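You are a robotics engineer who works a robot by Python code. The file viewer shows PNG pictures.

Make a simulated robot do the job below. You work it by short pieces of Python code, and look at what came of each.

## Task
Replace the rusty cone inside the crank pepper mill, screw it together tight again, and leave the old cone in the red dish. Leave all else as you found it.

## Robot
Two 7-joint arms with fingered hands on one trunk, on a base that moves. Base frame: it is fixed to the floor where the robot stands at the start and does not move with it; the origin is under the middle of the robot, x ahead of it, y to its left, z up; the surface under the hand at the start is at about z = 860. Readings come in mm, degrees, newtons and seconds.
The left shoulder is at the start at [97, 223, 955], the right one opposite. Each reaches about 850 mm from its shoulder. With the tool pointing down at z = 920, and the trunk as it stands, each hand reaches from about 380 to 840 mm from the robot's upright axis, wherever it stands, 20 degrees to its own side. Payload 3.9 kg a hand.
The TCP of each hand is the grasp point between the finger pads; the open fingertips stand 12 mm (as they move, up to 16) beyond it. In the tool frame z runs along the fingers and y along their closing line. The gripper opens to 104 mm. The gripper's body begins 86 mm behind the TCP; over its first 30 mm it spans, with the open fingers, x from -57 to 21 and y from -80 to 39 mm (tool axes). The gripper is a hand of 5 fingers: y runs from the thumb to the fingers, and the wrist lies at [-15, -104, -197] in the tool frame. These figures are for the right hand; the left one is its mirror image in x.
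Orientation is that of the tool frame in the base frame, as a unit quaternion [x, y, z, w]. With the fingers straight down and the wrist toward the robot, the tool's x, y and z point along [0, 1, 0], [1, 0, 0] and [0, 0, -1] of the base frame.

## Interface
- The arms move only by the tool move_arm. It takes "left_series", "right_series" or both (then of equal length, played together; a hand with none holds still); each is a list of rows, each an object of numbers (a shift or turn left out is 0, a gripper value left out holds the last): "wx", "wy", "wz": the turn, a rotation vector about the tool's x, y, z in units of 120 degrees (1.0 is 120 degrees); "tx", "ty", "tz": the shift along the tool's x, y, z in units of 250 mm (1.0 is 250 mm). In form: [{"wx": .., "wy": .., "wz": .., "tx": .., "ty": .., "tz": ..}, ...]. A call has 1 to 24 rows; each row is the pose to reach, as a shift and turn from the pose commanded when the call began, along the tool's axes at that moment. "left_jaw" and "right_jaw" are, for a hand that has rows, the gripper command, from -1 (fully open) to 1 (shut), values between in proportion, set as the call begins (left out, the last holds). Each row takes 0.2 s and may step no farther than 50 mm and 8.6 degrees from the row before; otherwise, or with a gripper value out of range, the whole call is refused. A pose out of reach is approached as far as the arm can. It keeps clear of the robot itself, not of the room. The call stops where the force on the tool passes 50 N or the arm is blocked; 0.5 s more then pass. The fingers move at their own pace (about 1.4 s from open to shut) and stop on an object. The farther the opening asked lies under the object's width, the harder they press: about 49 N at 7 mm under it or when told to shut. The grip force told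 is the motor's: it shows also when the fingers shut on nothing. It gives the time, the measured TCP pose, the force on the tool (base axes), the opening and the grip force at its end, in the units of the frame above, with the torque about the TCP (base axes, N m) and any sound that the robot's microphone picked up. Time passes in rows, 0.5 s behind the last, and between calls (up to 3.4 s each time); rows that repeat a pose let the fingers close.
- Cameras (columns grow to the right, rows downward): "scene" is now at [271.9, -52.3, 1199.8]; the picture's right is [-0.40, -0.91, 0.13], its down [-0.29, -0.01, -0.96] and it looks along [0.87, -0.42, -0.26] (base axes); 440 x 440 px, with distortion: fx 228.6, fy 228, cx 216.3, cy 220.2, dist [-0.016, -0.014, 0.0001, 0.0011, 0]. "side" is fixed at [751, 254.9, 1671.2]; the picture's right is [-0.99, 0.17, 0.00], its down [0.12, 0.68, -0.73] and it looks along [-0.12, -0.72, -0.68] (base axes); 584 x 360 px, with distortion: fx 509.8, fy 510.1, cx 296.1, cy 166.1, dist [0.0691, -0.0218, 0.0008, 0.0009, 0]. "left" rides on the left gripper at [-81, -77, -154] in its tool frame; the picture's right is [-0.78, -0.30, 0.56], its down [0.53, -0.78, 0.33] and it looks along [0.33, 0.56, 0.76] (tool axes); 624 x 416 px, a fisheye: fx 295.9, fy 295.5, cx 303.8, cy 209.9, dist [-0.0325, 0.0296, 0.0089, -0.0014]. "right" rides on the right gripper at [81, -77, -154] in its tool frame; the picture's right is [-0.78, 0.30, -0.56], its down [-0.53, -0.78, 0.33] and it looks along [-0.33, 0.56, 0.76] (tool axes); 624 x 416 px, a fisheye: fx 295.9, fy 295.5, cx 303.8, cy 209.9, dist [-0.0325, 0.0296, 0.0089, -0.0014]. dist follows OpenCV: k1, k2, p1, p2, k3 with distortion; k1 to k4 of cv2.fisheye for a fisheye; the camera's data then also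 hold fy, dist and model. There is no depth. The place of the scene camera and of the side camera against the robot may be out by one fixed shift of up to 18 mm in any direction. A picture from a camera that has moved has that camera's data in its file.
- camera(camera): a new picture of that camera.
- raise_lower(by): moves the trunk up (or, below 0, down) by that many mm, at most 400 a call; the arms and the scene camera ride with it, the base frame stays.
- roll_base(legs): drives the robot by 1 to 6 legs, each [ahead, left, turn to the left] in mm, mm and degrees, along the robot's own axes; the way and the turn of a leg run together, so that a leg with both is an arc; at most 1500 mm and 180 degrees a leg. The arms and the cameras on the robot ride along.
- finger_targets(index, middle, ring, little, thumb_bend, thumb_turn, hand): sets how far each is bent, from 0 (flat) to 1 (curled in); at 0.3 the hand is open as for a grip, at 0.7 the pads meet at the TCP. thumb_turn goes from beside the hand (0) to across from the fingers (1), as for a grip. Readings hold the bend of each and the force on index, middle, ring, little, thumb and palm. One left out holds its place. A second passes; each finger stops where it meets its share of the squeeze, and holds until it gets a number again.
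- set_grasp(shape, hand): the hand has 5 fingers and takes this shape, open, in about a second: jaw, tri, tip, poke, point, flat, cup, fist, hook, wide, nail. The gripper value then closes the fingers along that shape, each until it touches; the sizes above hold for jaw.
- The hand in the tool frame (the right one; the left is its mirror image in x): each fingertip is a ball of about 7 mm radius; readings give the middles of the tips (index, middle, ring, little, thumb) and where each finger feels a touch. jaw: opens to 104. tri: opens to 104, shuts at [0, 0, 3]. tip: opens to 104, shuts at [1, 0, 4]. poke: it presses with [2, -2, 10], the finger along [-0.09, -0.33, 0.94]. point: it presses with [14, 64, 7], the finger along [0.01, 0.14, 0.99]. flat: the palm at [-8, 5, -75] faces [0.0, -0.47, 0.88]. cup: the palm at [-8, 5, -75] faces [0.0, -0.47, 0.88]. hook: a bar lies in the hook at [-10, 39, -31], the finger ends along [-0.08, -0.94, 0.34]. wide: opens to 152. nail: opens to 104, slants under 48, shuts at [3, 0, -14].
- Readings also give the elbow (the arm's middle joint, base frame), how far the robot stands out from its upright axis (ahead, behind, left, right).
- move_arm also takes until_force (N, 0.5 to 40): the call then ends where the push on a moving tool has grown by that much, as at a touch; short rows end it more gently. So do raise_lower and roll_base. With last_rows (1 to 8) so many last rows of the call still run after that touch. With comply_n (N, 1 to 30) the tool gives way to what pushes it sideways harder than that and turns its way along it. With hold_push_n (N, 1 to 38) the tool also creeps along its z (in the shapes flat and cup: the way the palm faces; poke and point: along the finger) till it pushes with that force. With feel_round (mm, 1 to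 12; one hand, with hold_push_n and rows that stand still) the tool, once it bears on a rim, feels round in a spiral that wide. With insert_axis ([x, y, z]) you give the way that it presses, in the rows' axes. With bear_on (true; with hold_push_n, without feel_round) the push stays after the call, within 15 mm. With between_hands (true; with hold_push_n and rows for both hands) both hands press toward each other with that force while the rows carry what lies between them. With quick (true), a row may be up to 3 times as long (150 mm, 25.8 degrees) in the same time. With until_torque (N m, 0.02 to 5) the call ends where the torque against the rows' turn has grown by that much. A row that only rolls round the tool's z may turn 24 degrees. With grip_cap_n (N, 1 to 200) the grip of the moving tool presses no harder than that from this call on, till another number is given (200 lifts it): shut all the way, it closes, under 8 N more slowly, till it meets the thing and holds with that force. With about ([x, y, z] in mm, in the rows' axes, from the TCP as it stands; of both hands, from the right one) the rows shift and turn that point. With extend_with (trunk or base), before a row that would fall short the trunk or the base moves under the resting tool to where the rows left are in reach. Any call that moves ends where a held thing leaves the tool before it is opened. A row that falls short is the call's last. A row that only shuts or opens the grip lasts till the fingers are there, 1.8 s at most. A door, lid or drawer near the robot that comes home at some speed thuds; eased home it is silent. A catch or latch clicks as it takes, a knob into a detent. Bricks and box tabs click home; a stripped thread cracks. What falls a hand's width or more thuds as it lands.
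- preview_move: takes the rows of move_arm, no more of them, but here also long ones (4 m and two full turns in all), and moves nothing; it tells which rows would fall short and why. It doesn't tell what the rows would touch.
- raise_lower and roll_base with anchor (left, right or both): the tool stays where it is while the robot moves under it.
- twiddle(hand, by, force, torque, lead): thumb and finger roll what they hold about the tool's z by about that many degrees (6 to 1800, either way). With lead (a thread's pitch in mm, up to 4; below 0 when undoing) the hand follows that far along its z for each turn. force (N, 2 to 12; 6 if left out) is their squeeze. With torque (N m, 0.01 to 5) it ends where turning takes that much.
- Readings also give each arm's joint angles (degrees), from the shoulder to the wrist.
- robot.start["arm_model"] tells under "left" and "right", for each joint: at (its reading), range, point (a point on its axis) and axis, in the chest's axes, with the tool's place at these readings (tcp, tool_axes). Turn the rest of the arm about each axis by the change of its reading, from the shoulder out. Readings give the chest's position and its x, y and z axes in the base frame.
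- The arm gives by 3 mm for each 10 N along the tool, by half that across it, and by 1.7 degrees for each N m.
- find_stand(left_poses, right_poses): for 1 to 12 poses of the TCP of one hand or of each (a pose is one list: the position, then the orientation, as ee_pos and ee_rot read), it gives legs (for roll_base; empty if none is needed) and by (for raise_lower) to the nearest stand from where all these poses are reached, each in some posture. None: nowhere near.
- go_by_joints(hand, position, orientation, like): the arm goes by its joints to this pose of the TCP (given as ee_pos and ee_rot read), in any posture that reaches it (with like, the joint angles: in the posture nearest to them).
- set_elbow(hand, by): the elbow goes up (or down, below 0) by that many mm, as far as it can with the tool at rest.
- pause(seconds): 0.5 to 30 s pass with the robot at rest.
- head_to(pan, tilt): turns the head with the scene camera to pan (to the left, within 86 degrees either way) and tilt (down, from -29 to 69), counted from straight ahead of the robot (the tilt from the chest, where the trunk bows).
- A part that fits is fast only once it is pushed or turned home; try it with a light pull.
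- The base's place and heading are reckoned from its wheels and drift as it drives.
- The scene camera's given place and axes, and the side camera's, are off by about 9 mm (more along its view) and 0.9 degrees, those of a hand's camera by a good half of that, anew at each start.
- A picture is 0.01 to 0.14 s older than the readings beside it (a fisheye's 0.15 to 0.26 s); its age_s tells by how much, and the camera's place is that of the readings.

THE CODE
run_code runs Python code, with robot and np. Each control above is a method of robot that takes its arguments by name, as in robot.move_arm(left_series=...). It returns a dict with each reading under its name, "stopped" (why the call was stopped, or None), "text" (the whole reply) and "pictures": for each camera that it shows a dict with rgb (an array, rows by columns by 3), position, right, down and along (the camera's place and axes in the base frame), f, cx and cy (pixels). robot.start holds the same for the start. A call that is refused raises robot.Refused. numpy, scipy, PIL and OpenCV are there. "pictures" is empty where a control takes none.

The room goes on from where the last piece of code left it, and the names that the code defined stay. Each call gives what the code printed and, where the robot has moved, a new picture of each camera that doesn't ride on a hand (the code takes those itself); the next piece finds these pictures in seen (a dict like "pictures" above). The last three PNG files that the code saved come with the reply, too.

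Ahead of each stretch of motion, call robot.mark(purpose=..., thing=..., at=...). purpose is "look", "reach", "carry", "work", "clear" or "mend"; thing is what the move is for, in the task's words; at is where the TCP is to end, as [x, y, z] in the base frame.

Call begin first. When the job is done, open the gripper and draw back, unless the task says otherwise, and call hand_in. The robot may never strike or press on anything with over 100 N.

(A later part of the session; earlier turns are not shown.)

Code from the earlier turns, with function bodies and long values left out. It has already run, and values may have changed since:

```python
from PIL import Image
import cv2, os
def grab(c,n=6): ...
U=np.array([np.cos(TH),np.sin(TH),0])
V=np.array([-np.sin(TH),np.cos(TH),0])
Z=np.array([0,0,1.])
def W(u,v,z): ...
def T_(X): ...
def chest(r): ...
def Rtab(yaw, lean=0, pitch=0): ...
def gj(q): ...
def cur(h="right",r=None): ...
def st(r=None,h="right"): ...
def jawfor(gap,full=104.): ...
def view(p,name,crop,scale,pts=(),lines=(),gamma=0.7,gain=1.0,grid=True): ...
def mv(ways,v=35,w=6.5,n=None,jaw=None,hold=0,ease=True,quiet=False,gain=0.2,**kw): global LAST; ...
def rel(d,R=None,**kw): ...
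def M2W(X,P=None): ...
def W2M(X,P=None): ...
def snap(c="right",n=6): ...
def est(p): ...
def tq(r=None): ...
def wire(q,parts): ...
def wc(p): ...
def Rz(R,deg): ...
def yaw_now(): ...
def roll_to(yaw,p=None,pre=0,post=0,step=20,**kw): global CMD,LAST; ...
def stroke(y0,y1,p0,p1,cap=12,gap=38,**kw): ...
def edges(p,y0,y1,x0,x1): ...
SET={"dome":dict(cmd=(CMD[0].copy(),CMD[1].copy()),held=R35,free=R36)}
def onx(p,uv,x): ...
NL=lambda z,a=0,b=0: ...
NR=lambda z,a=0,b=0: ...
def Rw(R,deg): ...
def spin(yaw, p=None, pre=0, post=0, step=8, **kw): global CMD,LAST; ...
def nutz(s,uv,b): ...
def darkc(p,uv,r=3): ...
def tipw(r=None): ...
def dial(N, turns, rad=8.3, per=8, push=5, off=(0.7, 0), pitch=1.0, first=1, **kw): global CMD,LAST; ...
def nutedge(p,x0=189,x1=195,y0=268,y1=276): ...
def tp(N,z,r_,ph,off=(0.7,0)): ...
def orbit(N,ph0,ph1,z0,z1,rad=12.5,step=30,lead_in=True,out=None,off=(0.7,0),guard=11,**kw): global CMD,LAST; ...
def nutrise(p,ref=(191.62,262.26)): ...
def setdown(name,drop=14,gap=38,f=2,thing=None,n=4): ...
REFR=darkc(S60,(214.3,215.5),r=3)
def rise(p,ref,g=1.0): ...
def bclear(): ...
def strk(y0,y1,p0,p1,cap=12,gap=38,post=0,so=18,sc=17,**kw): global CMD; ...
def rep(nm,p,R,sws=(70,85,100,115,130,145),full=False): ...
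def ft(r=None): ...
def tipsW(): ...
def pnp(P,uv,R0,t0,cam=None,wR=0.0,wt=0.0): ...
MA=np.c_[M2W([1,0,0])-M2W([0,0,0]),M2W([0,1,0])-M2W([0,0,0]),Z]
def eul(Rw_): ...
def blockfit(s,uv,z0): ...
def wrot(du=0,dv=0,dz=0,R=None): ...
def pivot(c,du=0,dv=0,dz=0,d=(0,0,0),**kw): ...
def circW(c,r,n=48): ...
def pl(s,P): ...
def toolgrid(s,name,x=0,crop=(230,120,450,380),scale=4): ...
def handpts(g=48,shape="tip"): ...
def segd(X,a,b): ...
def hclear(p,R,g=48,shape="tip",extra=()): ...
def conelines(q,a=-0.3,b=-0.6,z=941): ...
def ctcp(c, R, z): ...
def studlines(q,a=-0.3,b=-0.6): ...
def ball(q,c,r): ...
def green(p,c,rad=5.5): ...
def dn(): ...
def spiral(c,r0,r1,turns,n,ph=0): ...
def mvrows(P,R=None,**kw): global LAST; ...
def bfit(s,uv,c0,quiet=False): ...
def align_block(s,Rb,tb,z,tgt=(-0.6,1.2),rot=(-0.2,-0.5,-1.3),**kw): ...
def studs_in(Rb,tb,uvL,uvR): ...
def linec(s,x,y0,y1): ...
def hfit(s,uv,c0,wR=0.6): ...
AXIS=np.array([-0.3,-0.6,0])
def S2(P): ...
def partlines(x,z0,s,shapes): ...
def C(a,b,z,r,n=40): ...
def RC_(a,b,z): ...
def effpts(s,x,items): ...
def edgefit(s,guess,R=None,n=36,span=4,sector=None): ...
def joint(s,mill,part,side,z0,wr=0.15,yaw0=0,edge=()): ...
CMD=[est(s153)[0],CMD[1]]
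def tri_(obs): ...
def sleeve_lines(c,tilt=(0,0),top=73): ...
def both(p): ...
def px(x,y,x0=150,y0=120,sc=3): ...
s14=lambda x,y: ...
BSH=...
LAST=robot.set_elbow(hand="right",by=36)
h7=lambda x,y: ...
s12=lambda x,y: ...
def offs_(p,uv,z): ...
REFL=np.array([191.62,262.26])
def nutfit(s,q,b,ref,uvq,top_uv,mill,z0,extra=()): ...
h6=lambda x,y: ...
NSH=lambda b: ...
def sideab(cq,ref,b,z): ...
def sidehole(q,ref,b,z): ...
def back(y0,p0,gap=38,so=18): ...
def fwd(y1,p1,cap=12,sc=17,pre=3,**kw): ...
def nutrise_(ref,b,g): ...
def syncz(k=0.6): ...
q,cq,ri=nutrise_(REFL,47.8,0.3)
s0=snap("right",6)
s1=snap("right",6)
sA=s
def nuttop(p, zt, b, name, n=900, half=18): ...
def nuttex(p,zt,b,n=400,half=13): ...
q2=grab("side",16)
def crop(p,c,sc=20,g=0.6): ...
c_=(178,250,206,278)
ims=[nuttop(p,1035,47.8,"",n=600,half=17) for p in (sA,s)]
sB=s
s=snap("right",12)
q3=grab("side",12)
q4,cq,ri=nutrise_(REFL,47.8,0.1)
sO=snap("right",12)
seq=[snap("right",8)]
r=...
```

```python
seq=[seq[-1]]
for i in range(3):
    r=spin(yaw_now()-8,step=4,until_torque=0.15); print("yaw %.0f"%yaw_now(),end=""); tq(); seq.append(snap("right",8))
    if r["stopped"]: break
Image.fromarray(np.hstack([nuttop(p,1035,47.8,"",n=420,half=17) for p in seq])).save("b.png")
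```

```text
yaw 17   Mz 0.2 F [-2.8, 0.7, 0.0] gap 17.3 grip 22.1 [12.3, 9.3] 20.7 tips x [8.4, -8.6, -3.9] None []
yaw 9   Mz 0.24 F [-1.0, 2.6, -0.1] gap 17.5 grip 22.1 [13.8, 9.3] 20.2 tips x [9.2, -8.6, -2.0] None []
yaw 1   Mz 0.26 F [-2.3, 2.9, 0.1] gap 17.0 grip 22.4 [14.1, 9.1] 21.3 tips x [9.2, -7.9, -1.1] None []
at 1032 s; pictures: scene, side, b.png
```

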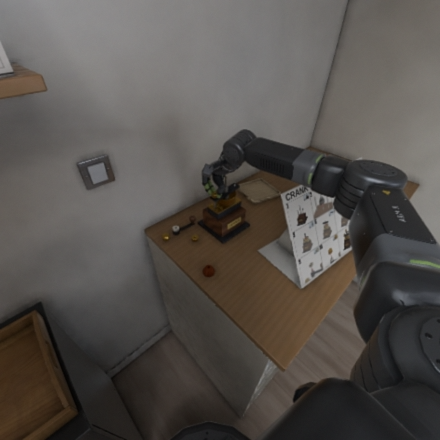

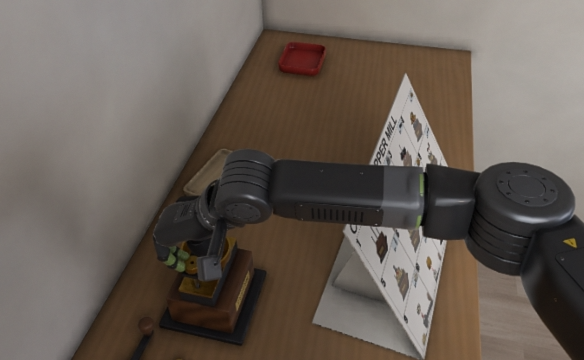

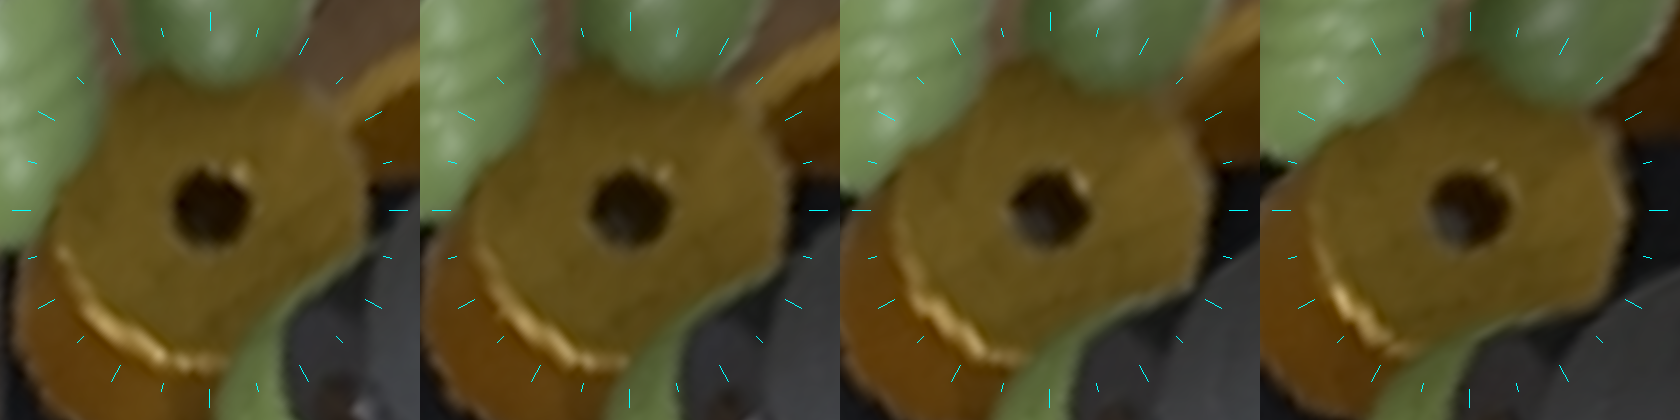

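```python
cp,cR=chest(LAST)
for yaw in (-70,-60,-50,-30,0,15,25,35,45):
    R_=Rtab(yaw,-4); rep("yaw %d"%yaw,NR(1035),R_,sws=(80,90,100,110,120)); print("      ",hclear(NR(1035),R_,38,"tri",extra=[("sleeve",M2W([0,0,1000]),M2W([0,0,1041]),9)]))
```

```text
yaw -70        600  | 133/ 41(j4) | 124/ 39(j6) | 116/ 36(j6) | 110/ 34(j6) | 106/ 32(j6) 
       {'board': 166, 'studL': 52, 'studR': 15, 'shaft': -6, 'zmin': 1023, 'sleeve': 2}
yaw -60        589  | 126/ 45(j3) | 117/ 44(j6) | 108/ 41(j6) | 100/ 38(j6) |  94/ 35(j6) 
       {'board': 156, 'studL': 56, 'studR': 15, 'shaft': -1, 'zmin': 1023, 'sleeve': 7}
yaw -50        582  | 121/ 45(j3) | 111/ 49(j6) | 101/ 46(j6) |  93/ 42(j6) |  86/ 39(j6) 
       {'board': 145, 'studL': 60, 'studR': 15, 'shaft': 5, 'zmin': 1023, 'sleeve': 12}
yaw -30        578  | 114/ 44(j3) | 105/ 52(j4) |  96/ 52(j4) |  87/ 51(j6) |  78/ 47(j6) 
       {'board': 127, 'studL': 71, 'studR': 15, 'shaft': 18, 'zmin': 1023, 'sleeve': 24}
yaw 0          599  | 112/ 41(j4) | 104/ 41(j4) |  97/ 41(j4) |  90/ 41(j4) |  83/ 41(j4) 
       {'board': 122, 'studL': 81, 'studR': 15, 'shaft': 33, 'zmin': 1023, 'sleeve': 32}
yaw 15         620  | 110/ 27(j4) | 106/ 27(j4) | 101/ 27(j4) |  96/ 27(j4) |  91/ 27(j4) 
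       {'board': 114, 'studL': 73, 'studR': 15, 'shaft': 25, 'zmin': 1023, 'sleeve': 24}
yaw 25         0 far 
       {'board': 105, 'studL': 68, 'studR': 15, 'shaft': 18, 'zmin': 1023, 'sleeve': 19}
yaw 35         0 far 
       {'board': 101, 'studL': 63, 'studR': 15, 'shaft': 12, 'zmin': 1023, 'sleeve': 13}
yaw 45         0 far 
       {'board': 100, 'studL': 59, 'studR': 15, 'shaft': 5, 'zmin': 1023, 'sleeve': 7}
at 1032 s; pictures: none, as the robot has not moved
```

```python
robot.mark(purpose="clear",thing="left thumb nut",at=NL(1062).tolist())
syncz(0.5)
r=mv([(CMD[0],None)],n=1,ease=False,hold=2,jaw=jawfor(38),gain=0,quiet=True); print(LAST["right_finger_gap"],LAST["right_finger forces"])
assert max(LAST["right_finger forces"])<1
pn,RnR=SET['nutR']['cmd']; RnR=Rtab(0,-4)
r=mv([(NL(1060,0,4),None)],n=3,ease=False,quiet=True); assert r["stopped"] is None
robot.mark(purpose="reach",thing="right thumb nut",at=pn.tolist())
r=mv([(W(467,-120,1066),Rtab(0,-6)),(W(470,-92,1020),RnR),(W(471.5,-99,896),RnR)],v=36,hold=2)
s=snap("right",6); q=grab("side",8)
view(s,"a.png",(220,170,400,340),6,gamma=0.7)
view(SET['nutR']['free'],"b.png",(220,170,400,340),6,gamma=0.7)
print(T_(est(s)[0]),T_(CMD[0]),sidehole(q,REFL,47.8,1035))
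```

```text
38.8 [0.0, 0.0, 0.1, 0.0, 0.0, 0.0]
t 1038.3 stop: None | tcp [470.5 -99.1 897.4] F [-0.6 -0.2 -0.4] M [0.0, -0.01, -0.01] gap 38.8 grip 0.2 ff [0.0, 0.1, 0.0, 0.1, 0.0, 0.0]
   q [69.5, 49.8, -88.2, 72.0, 60.2, -39.6, 28.2] sw 86 board 91 elbow [  81.2 -166.4 1190.6] chestz 1267.9
   >> right joints allow a turn about the tool's z of: [110.0, -60.0]
[470.1 -99.5 897.2] [471.3 -99.  896.3] [191.5 262. ]
at 1038 s; pictures: scene, side, a.png, b.png
```

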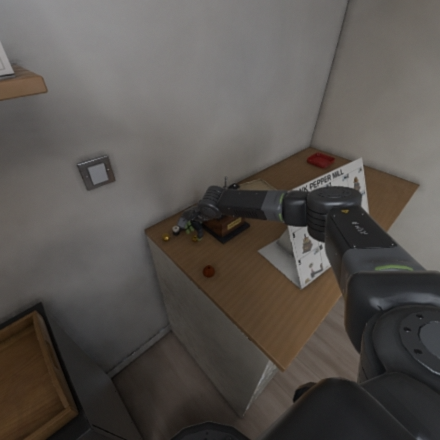

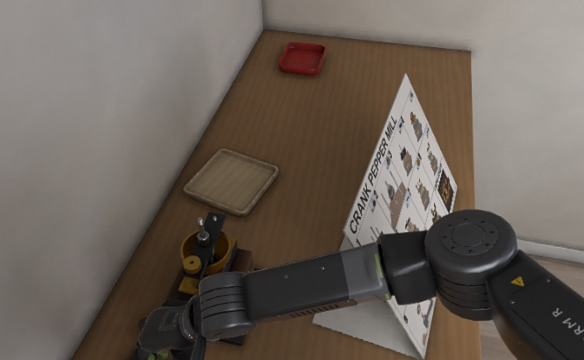

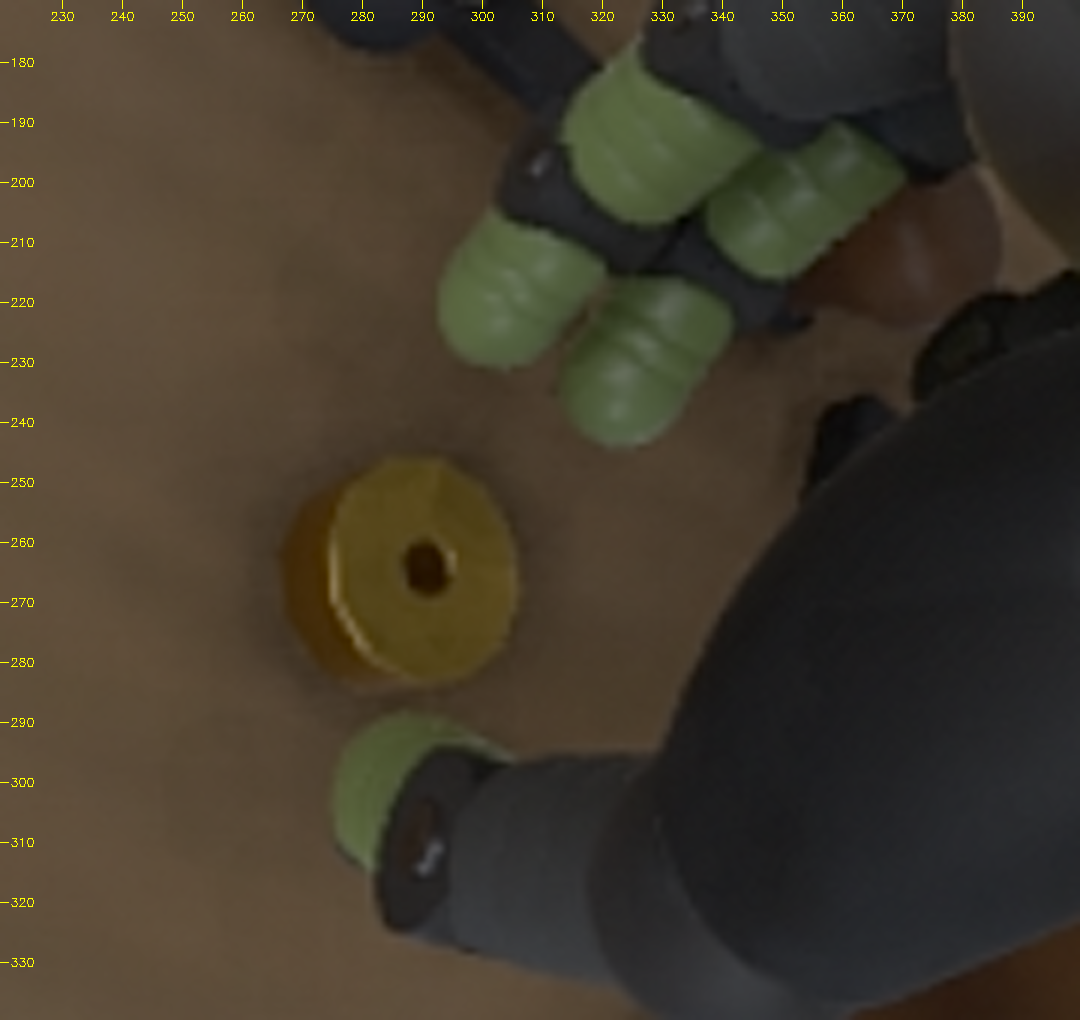

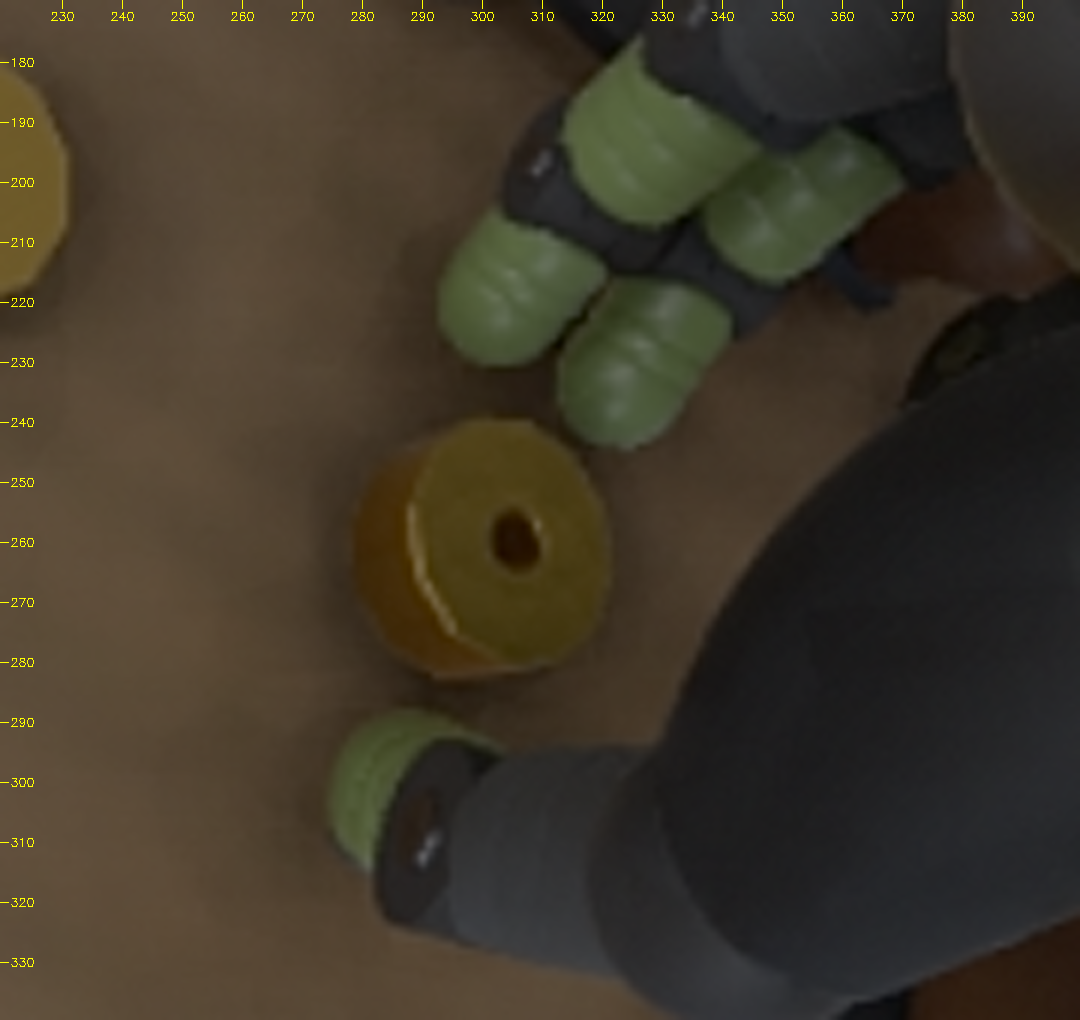

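```python
L=[np.array([S2(M2W(AXIS+np.array(P_,float)+[0,0,1019.5])) for P_ in l_]) for l_ in BSH]
view(q,"a.png",(175,200,235,285),12,gamma=0.5,lines=L)
view(q,"b.png",(175,200,235,285),12,gamma=0.5)
h6=lambda x,y:px(x,y,220,170,6)
a0=offs_(SET['nutR']['free'],h6(516,540),875); a1=offs_(s,h6(426,567),875); print(a0,a1,T_(est(s)[0])+a1)
```

```text
[ 1.4 -1.4 -0.7] [  3.8  -4.7 -22.2] [ 473.9 -104.2  875. ]
at 1038 s; pictures: a.png, b.png
```

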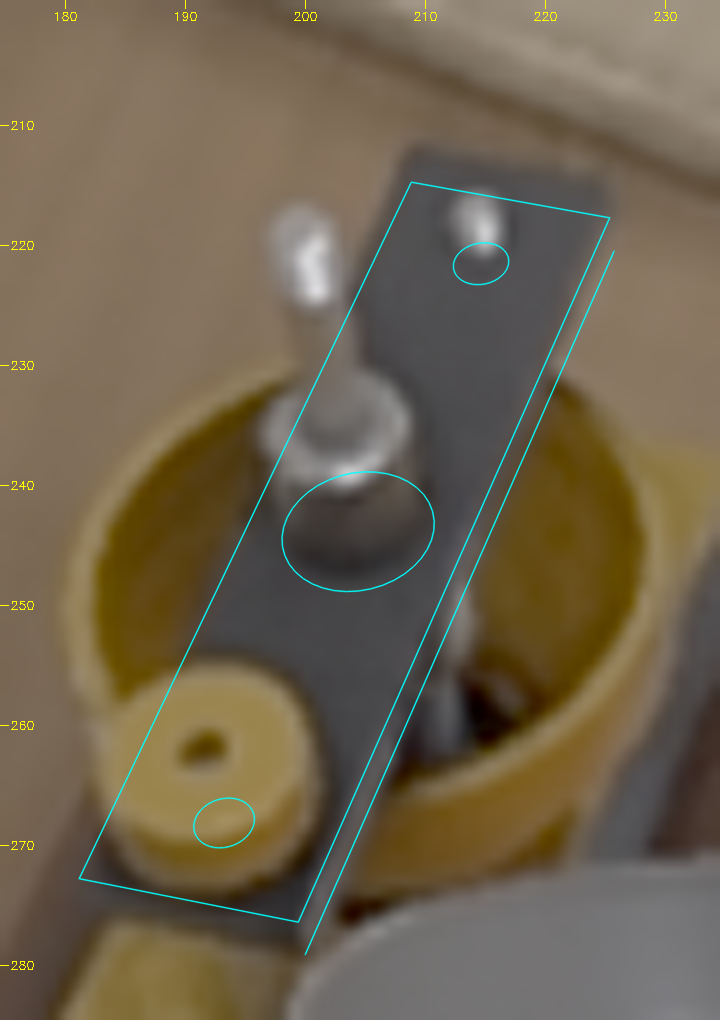

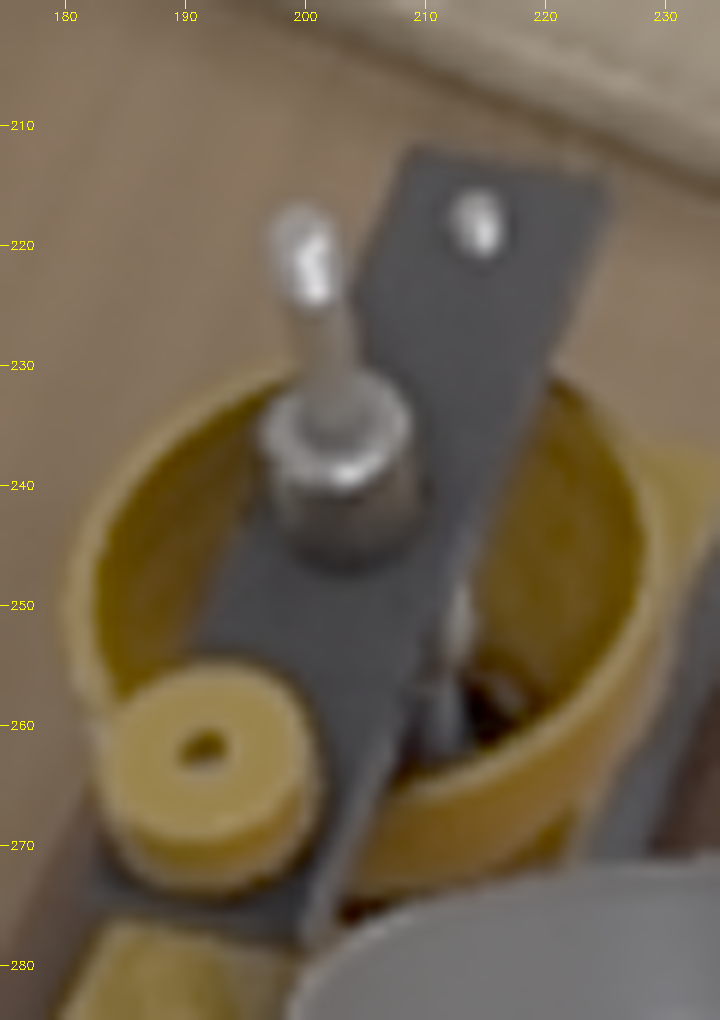

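```python
cands=[k for k,v in globals().items() if isinstance(v,dict) and 'rgb' in v and np.asarray(v['rgb']).shape[:2]==(360,584)]
print(cands)
c_=(172,202,240,290)
row=[crop(globals()[k],c_,6,0.55) for k in ('S60','S76','p152','q') if k in globals()]
Image.fromarray(np.hstack(row)).save("a.png")
```

```text
['sd', 'SD2', 'SD4', 'SD5', 'SD6', 'SD8', 'SD9', 'SDd', 's8', 'SD11', 'SD12', 'SD13', 'SD14', 'q', 'SDa', 'S', 'S49', 'qs', 'S53', 'S54', 'S55', 'S56', 'S60', 'S64', 'S65', 'S66', 'S68', 'S69', 'S70', 'S76', 'S86', 'p102', 'p2', 'p124', 'p125', 'p126', 'p127', 'p128', 'p129', 'p130', 'p131', 'p133', 'p138', 'p139', 'p140', 'p141', 'p147', 'p148', 'p149', 'p150', 'p152', 'p158', 'p159', 'p160', 'p161', 'q2', 'q3', 'q4']
at 1038 s; pictures: a.png
```

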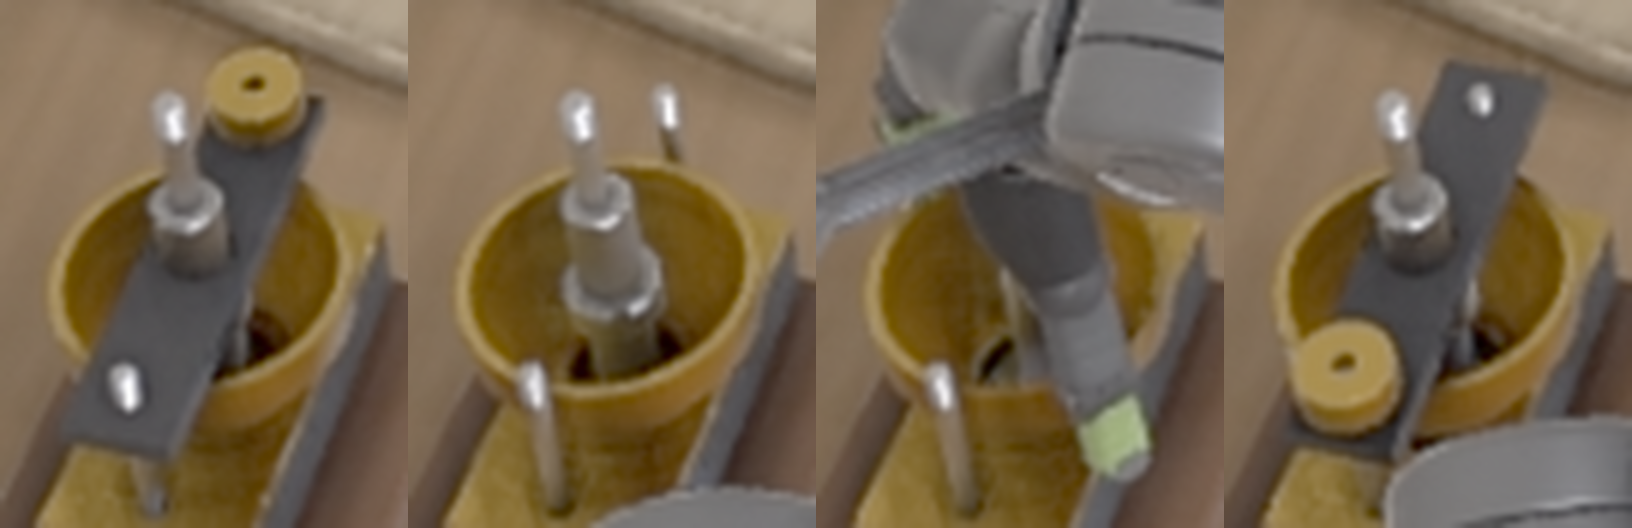

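```python
d=a1-np.array([0.8,-0.3,0]); tg=T_(est(s)[0])+d; print(d,tg)
cmdT=T_(CMD[0])*0.35+T_(est(s)[0])*0.65+d*np.array([0.8,0.8,1.0]); cmdT[2]=875.0; print(cmdT)
r=mv([(W(*cmdT),None)],n=5,ease=False,until_force=3,hold=1,gain=0)
s=snap("right",6)
view(s,"a.png",(220,170,400,340),6,gamma=0.7)
uv=darkc(s,(305,259),r=7); print(T_(est(s)[0]),T_(CMD[0]),uv,offs_(s,uv,875))
```

```text
[  3.   -4.4 -22.2] [ 473.1 -103.9  875. ]
[ 472.9 -102.9  875. ]
t 1039.7 stop: None | tcp [ 472.1 -103.9  877.6] F [-0.4 -1.1 -0.6] M [0.02, 0.0, -0.03] gap 38.8 grip 0.0 ff [0.1, 0.0, 0.0, 0.1, 0.1, 0.0]
   q [67.6, 48.1, -88.2, 68.3, 60.7, -37.1, 26.7] sw 85 board 90 elbow [  85.9 -158.2 1180.4] chestz 1267.9
   >> right joints allow a turn about the tool's z of: [100.0, -10.0]
[ 472.7 -103.   877.2] [ 472.9 -102.9  875. ] [299.2 261.6] [-1.4  1.5 -2.2]
at 1040 s; pictures: scene, side, a.png
```

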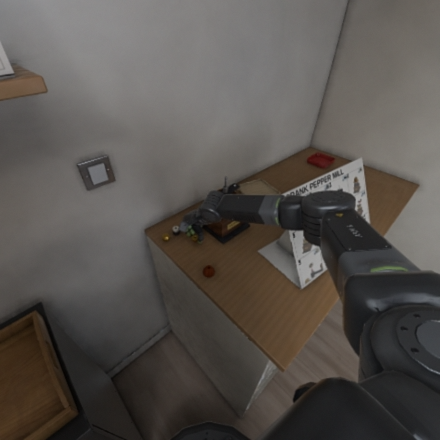

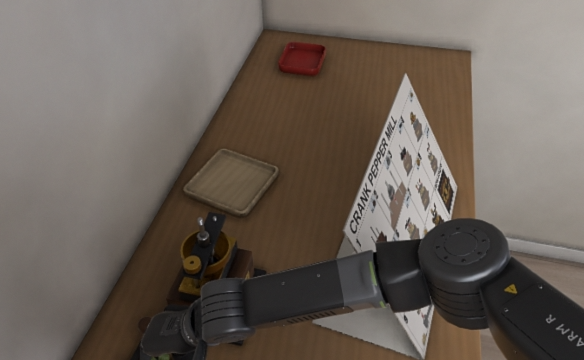

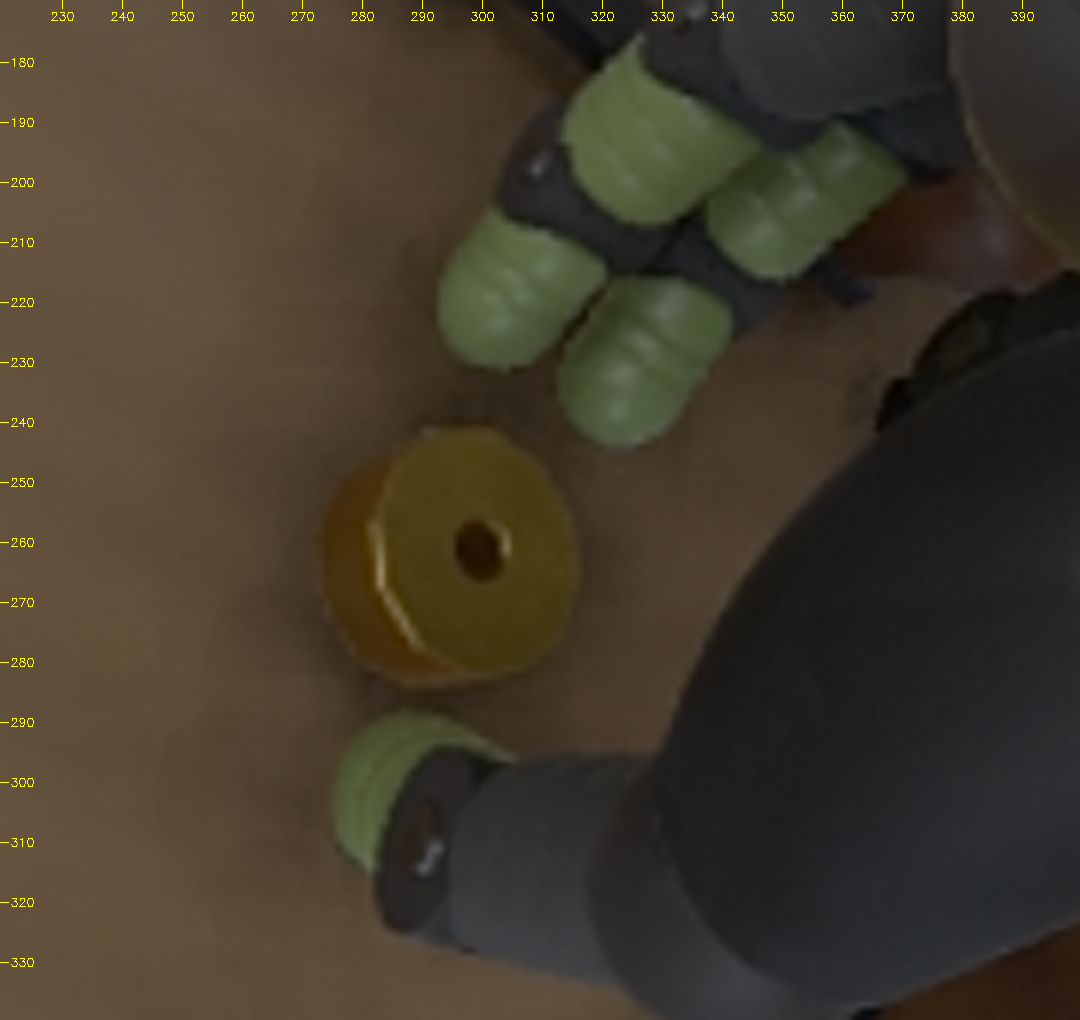

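```python
r=rel(-U*1.5+V*1.2-Z*2.0,n=2,ease=False,quiet=True)
r=rel([0,0,0],n=1,ease=False,hold=6,jaw=1,grip_cap_n=12)
print(LAST["right_fingertips"])
s=snap("right",6); uv=darkc(s,(304,259),r=7)
view(s,"a.png",(220,170,400,340),6,gamma=0.7)
print(T_(est(s)[0]),T_(CMD[0]),uv,offs_(s,uv,875))
```

```text
t 1042.9 stop: None | tcp [ 470.4 -103.5  874.5] F [-0.7 -0.5  0.2] M [-0.01, -0.02, 0.01] gap 18.6 grip 9.7 ff [3.6, 4.4, 0.0, 0.0, 7.5, 0.1]
   q [67.2, 48.1, -88.2, 68.4, 60.2, -36.8, 27.0] sw 85 board 90 elbow [  86.7 -161.7 1176.3] chestz 1267.9
   >> right_touch: [[6.1, 12.7, 3.6], [-6.6, 10.5, 3.7], -, -, [0.4, -11.3, 3.1]]
   >> right joints allow a turn about the tool's z of: [100.0, -10.0]
[[8.4, 15.9, 4.3], [-8.3, 15.2, 3.3], [-23.9, -6.6, -64.2], [-37.3, -6.0, -69.2], [0.8, -18.2, 3.0]]
[ 470.8 -102.8  873.6] [ 471.4 -101.7  873. ] [305.4 259.1] [0.3 0.2 1.4]
at 1043 s; pictures: scene, side, a.png
```

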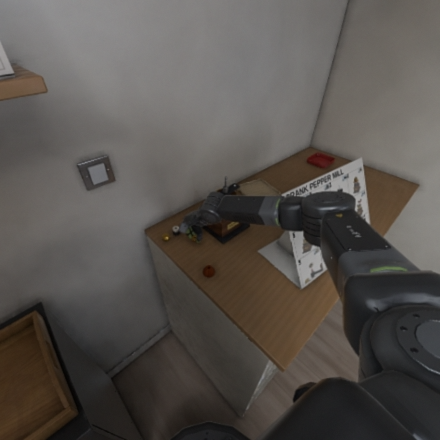

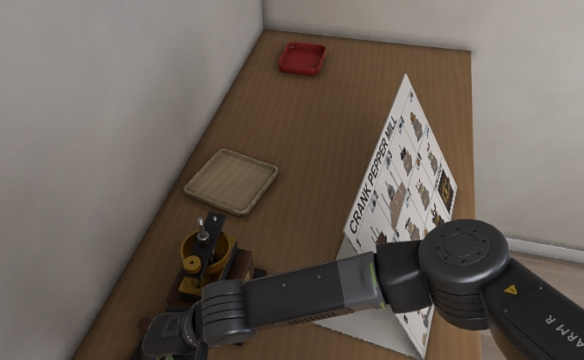

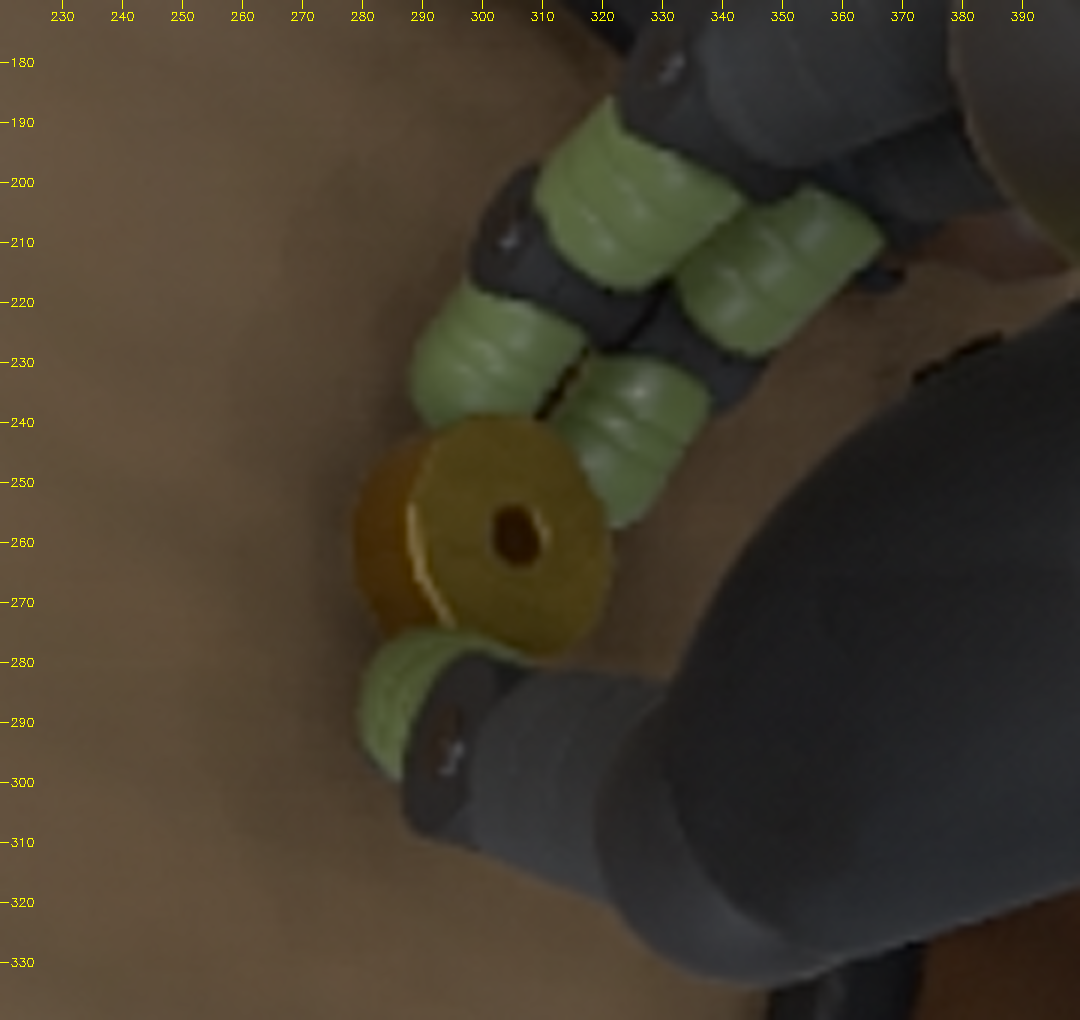

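```python
Rn_=Rtab(6,-4)
robot.mark(purpose="carry",thing="right thumb nut",at=NR(1038).tolist())
r=rel(Z*12+V*1,n=3,ease=False,quiet=True); print(LAST["right_finger_gap"],LAST["right_finger forces"])
assert LAST["right_finger_gap"]>15 and LAST["right_finger forces"][4]>6
r=mv([(W(469,-92,1000),None),(W(466,-115,1085),None),(W(463,-190,1112),None),(NR(1106,-0.3,4),Rn_),(NR(1080,-0.3,-0.6),Rn_),(NR(1047,-0.6,-1.0),Rn_)],v=32,hold=2)
s=snap("right",6); q=grab("side",6)
view(s,"a.png",(220,190,400,340),6,gamma=0.6)
view(q,"b.png",(185,175,245,245),14,gamma=0.55)
zt=W2M(est(s)[0])[2]+1.2; cq=sidehole(q,REFR,-47.8,zt)
print(cq,W2M(est(s)[0]),W2M(CMD[0]),sideab(cq,REFR,-47.8,zt),sideab(cq,REFR,-47.8,zt-1),ft(),REFR)
```

```text
18.6 [3.7, 4.2, 0.0, 0.1, 7.4, 0.1]
t 1047.8 stop: None | tcp [ 462.5 -289.1 1047.7] F [-0.1 -0.2 -0.9] M [-0.04, 0.01, -0.01] gap 18.6 grip 11.9 ff [4.6, 6.6, 0.0, 0.0, 10.5, 0.0]
   q [82.4, 53.3, -76.5, 40.8, 95.5, -56.5, -30.8] sw 98 board 109 elbow [  79.1 -179.1 1241.2] chestz 1264.1
   >> right_touch: [[5.8, 12.0, 4.3], [-6.3, 10.9, 3.0], -, -, [0.3, -12.3, 3.7]]
   >> right joints allow a turn about the tool's z of: [110.0, -10.0]
[212.4 209. ] [  -0.1  -50.9 1046.7] [  -0.5  -49.2 1047.1] [ 1.6 -2.1] [ 2.1 -2.9] ([-0.1, -0.2, -0.9], [-0.04, -0.01, -0.01]) [213.8 215.5]
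at 1048 s; pictures: scene, side, a.png, b.png
```

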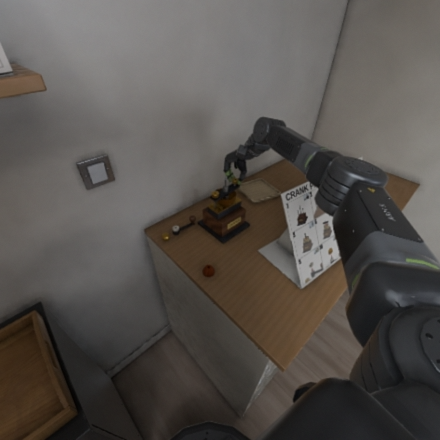

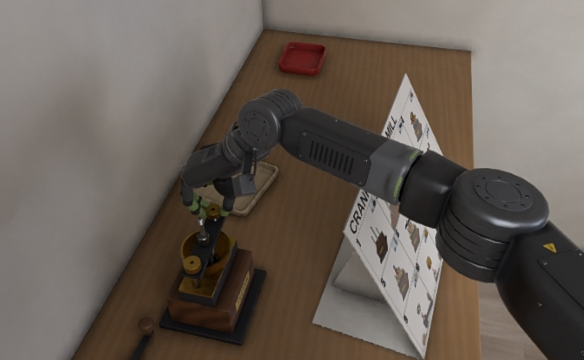

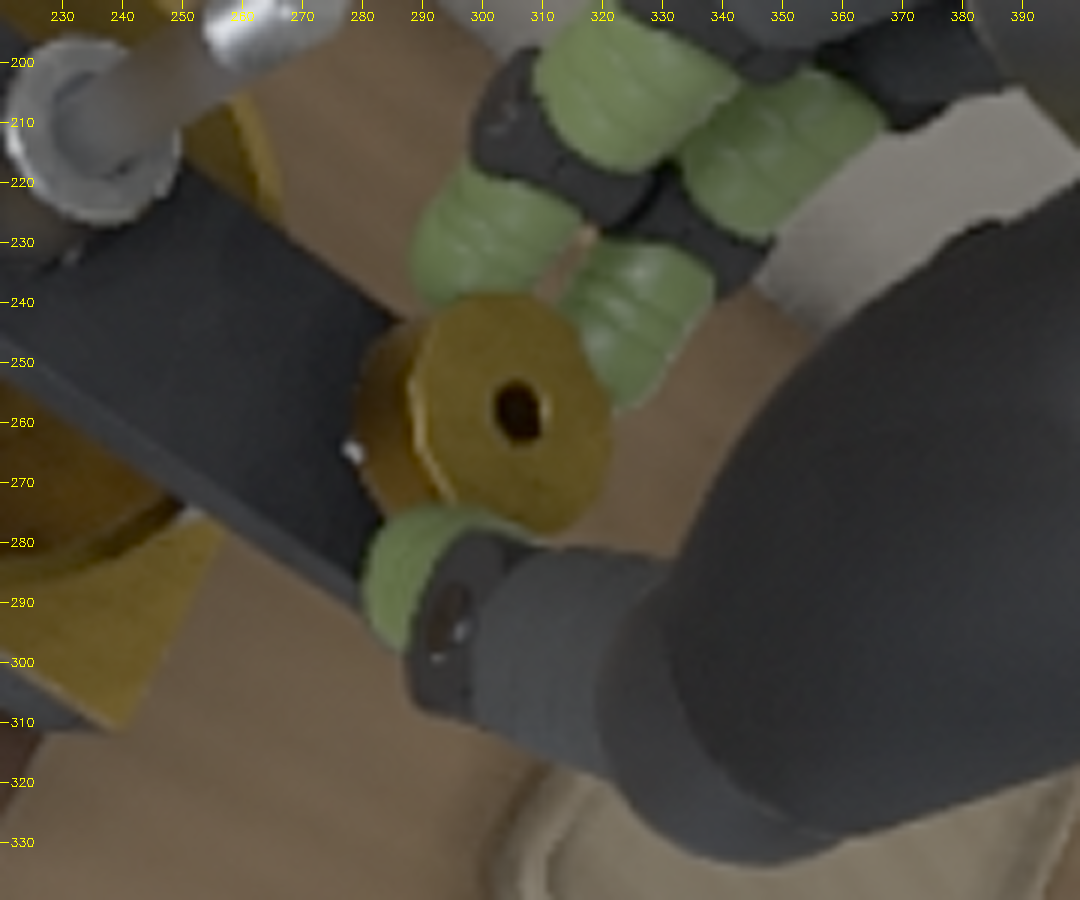

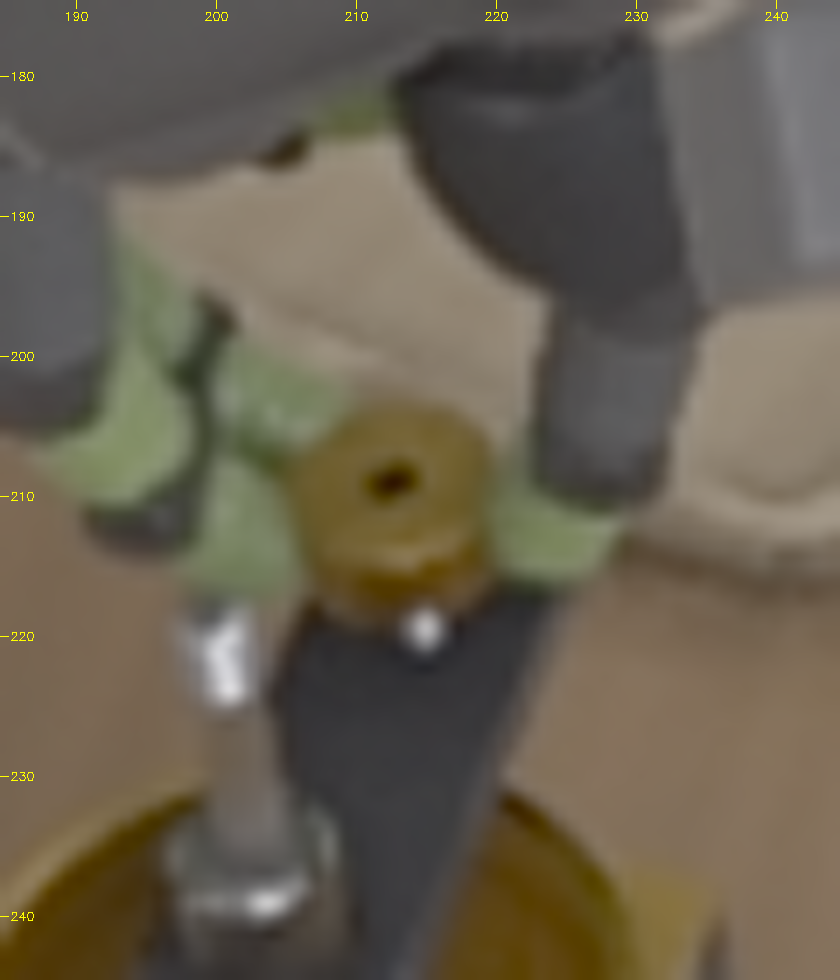

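```python
r=rel(MA@np.array([-1.1,1.7,-1.0]),n=2,ease=False,hold=1,quiet=True)
def chk(ref,b,dz,pics=True):
    global s,q,cq
    s=snap("right",6); q=grab("side",6); zt=(W2M(est(s)[0])[2]+W2M(cur()[0])[2])/2+dz; cq=sidehole(q,ref,b,zt)
    print(cq,"est",W2M(est(s)[0]),"cmd",W2M(CMD[0]),"ab",sideab(cq,ref,b,zt),sideab(cq,ref,b,zt-1),"rise %.1f"%((ref[1]-cq[1])/0.407),ft())
    if pics:
        view(s,"a.png",(220,190,400,340),6,gamma=0.6); view(q,"b.png",(185,185,245,255) if b<0 else (168,215,228,285),14,gamma=0.55)
chk(REFR,-47.8,1.0)
```

```text
[213.6 211.3] est [  -2.4  -46.7 1045.4] cmd [  -1.6  -47.5 1046.1] ab [-1.4  1. ] [-0.9  0.2] rise 10.2 ([-0.5, 0.4, 0.2], [0.01, 0.0, 0.02])
at 1049 s; pictures: scene, side, a.png, b.png
```

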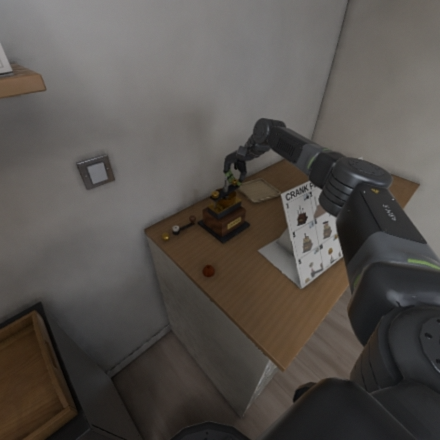

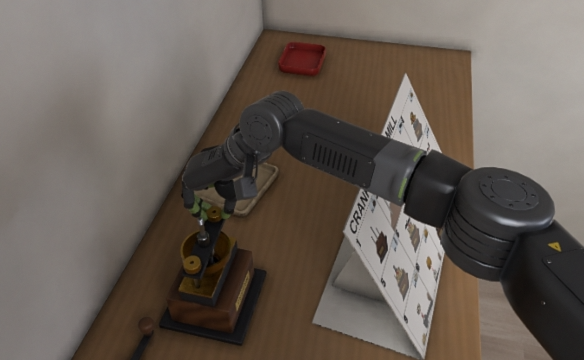

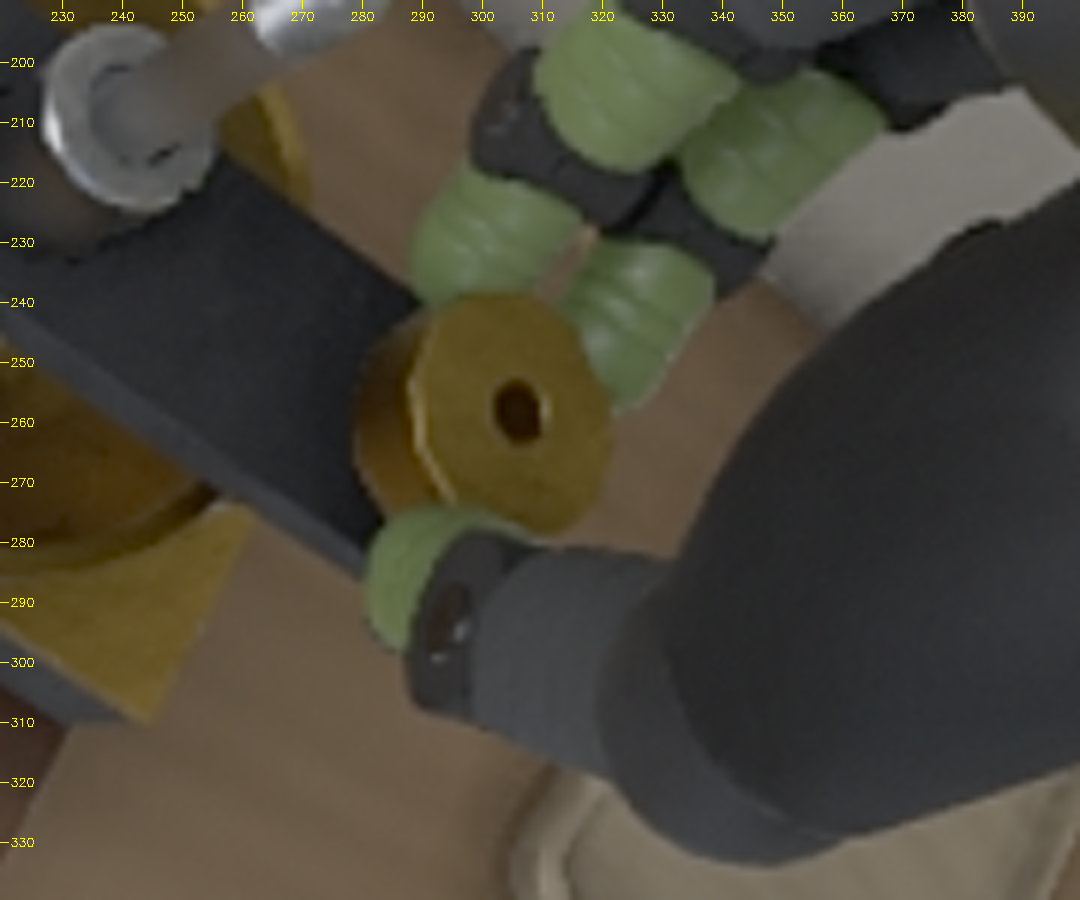

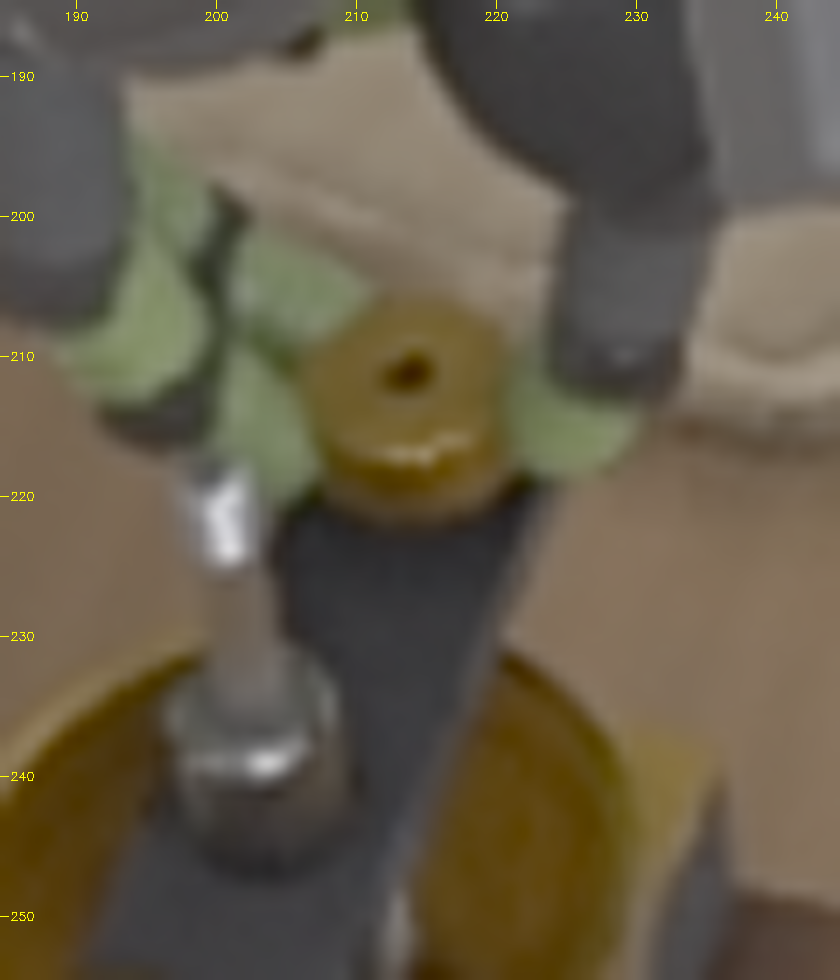

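```python
c=CMD[0].copy()
P=[c+MA@np.array(d) for d in [(0.2,-0.15,0),(0.5,-0.35,0),(0.8,-0.55,0),(1.1,-0.75,0),(1.3,-0.9,0),(1.3,-0.9,0),(1.3,-0.9,0)]]
r=mvrows(P,hold_push_n=2.0,insert_axis=dn())
chk(REFR,-47.8,1.0)
```

```text
t 1050.7 stop: None | tcp [ 461.  -286.4 1041.5] F [ 0.6  1.  -0.4] M [0.0, 0.02, 0.02] gap 18.6 grip 11.7 ff [4.7, 6.8, 0.0, 0.0, 10.8, 0.0]
   q [81.6, 53.9, -76.4, 42.3, 95.2, -55.8, -29.8] sw 98 board 105 elbow [  75.2 -180.1 1238.5] chestz 1264.1
   >> right_touch: [[5.4, 12.0, 4.3], [-6.9, 11.1, 3.1], -, -, [0.4, -11.9, 3.2]]
   >> right joints allow a turn about the tool's z of: [110.0, -10.0]
[213.2 212.4] est [  -1.2  -48.  1041.5] cmd [  -0.3  -48.4 1041.5] ab [0.1 0.2] [ 0.6 -0.6] rise 7.6 ([0.6, 1.0, -0.4], [-0.01, 0.02, 0.02])
at 1051 s; pictures: scene, side, a.png, b.png
```

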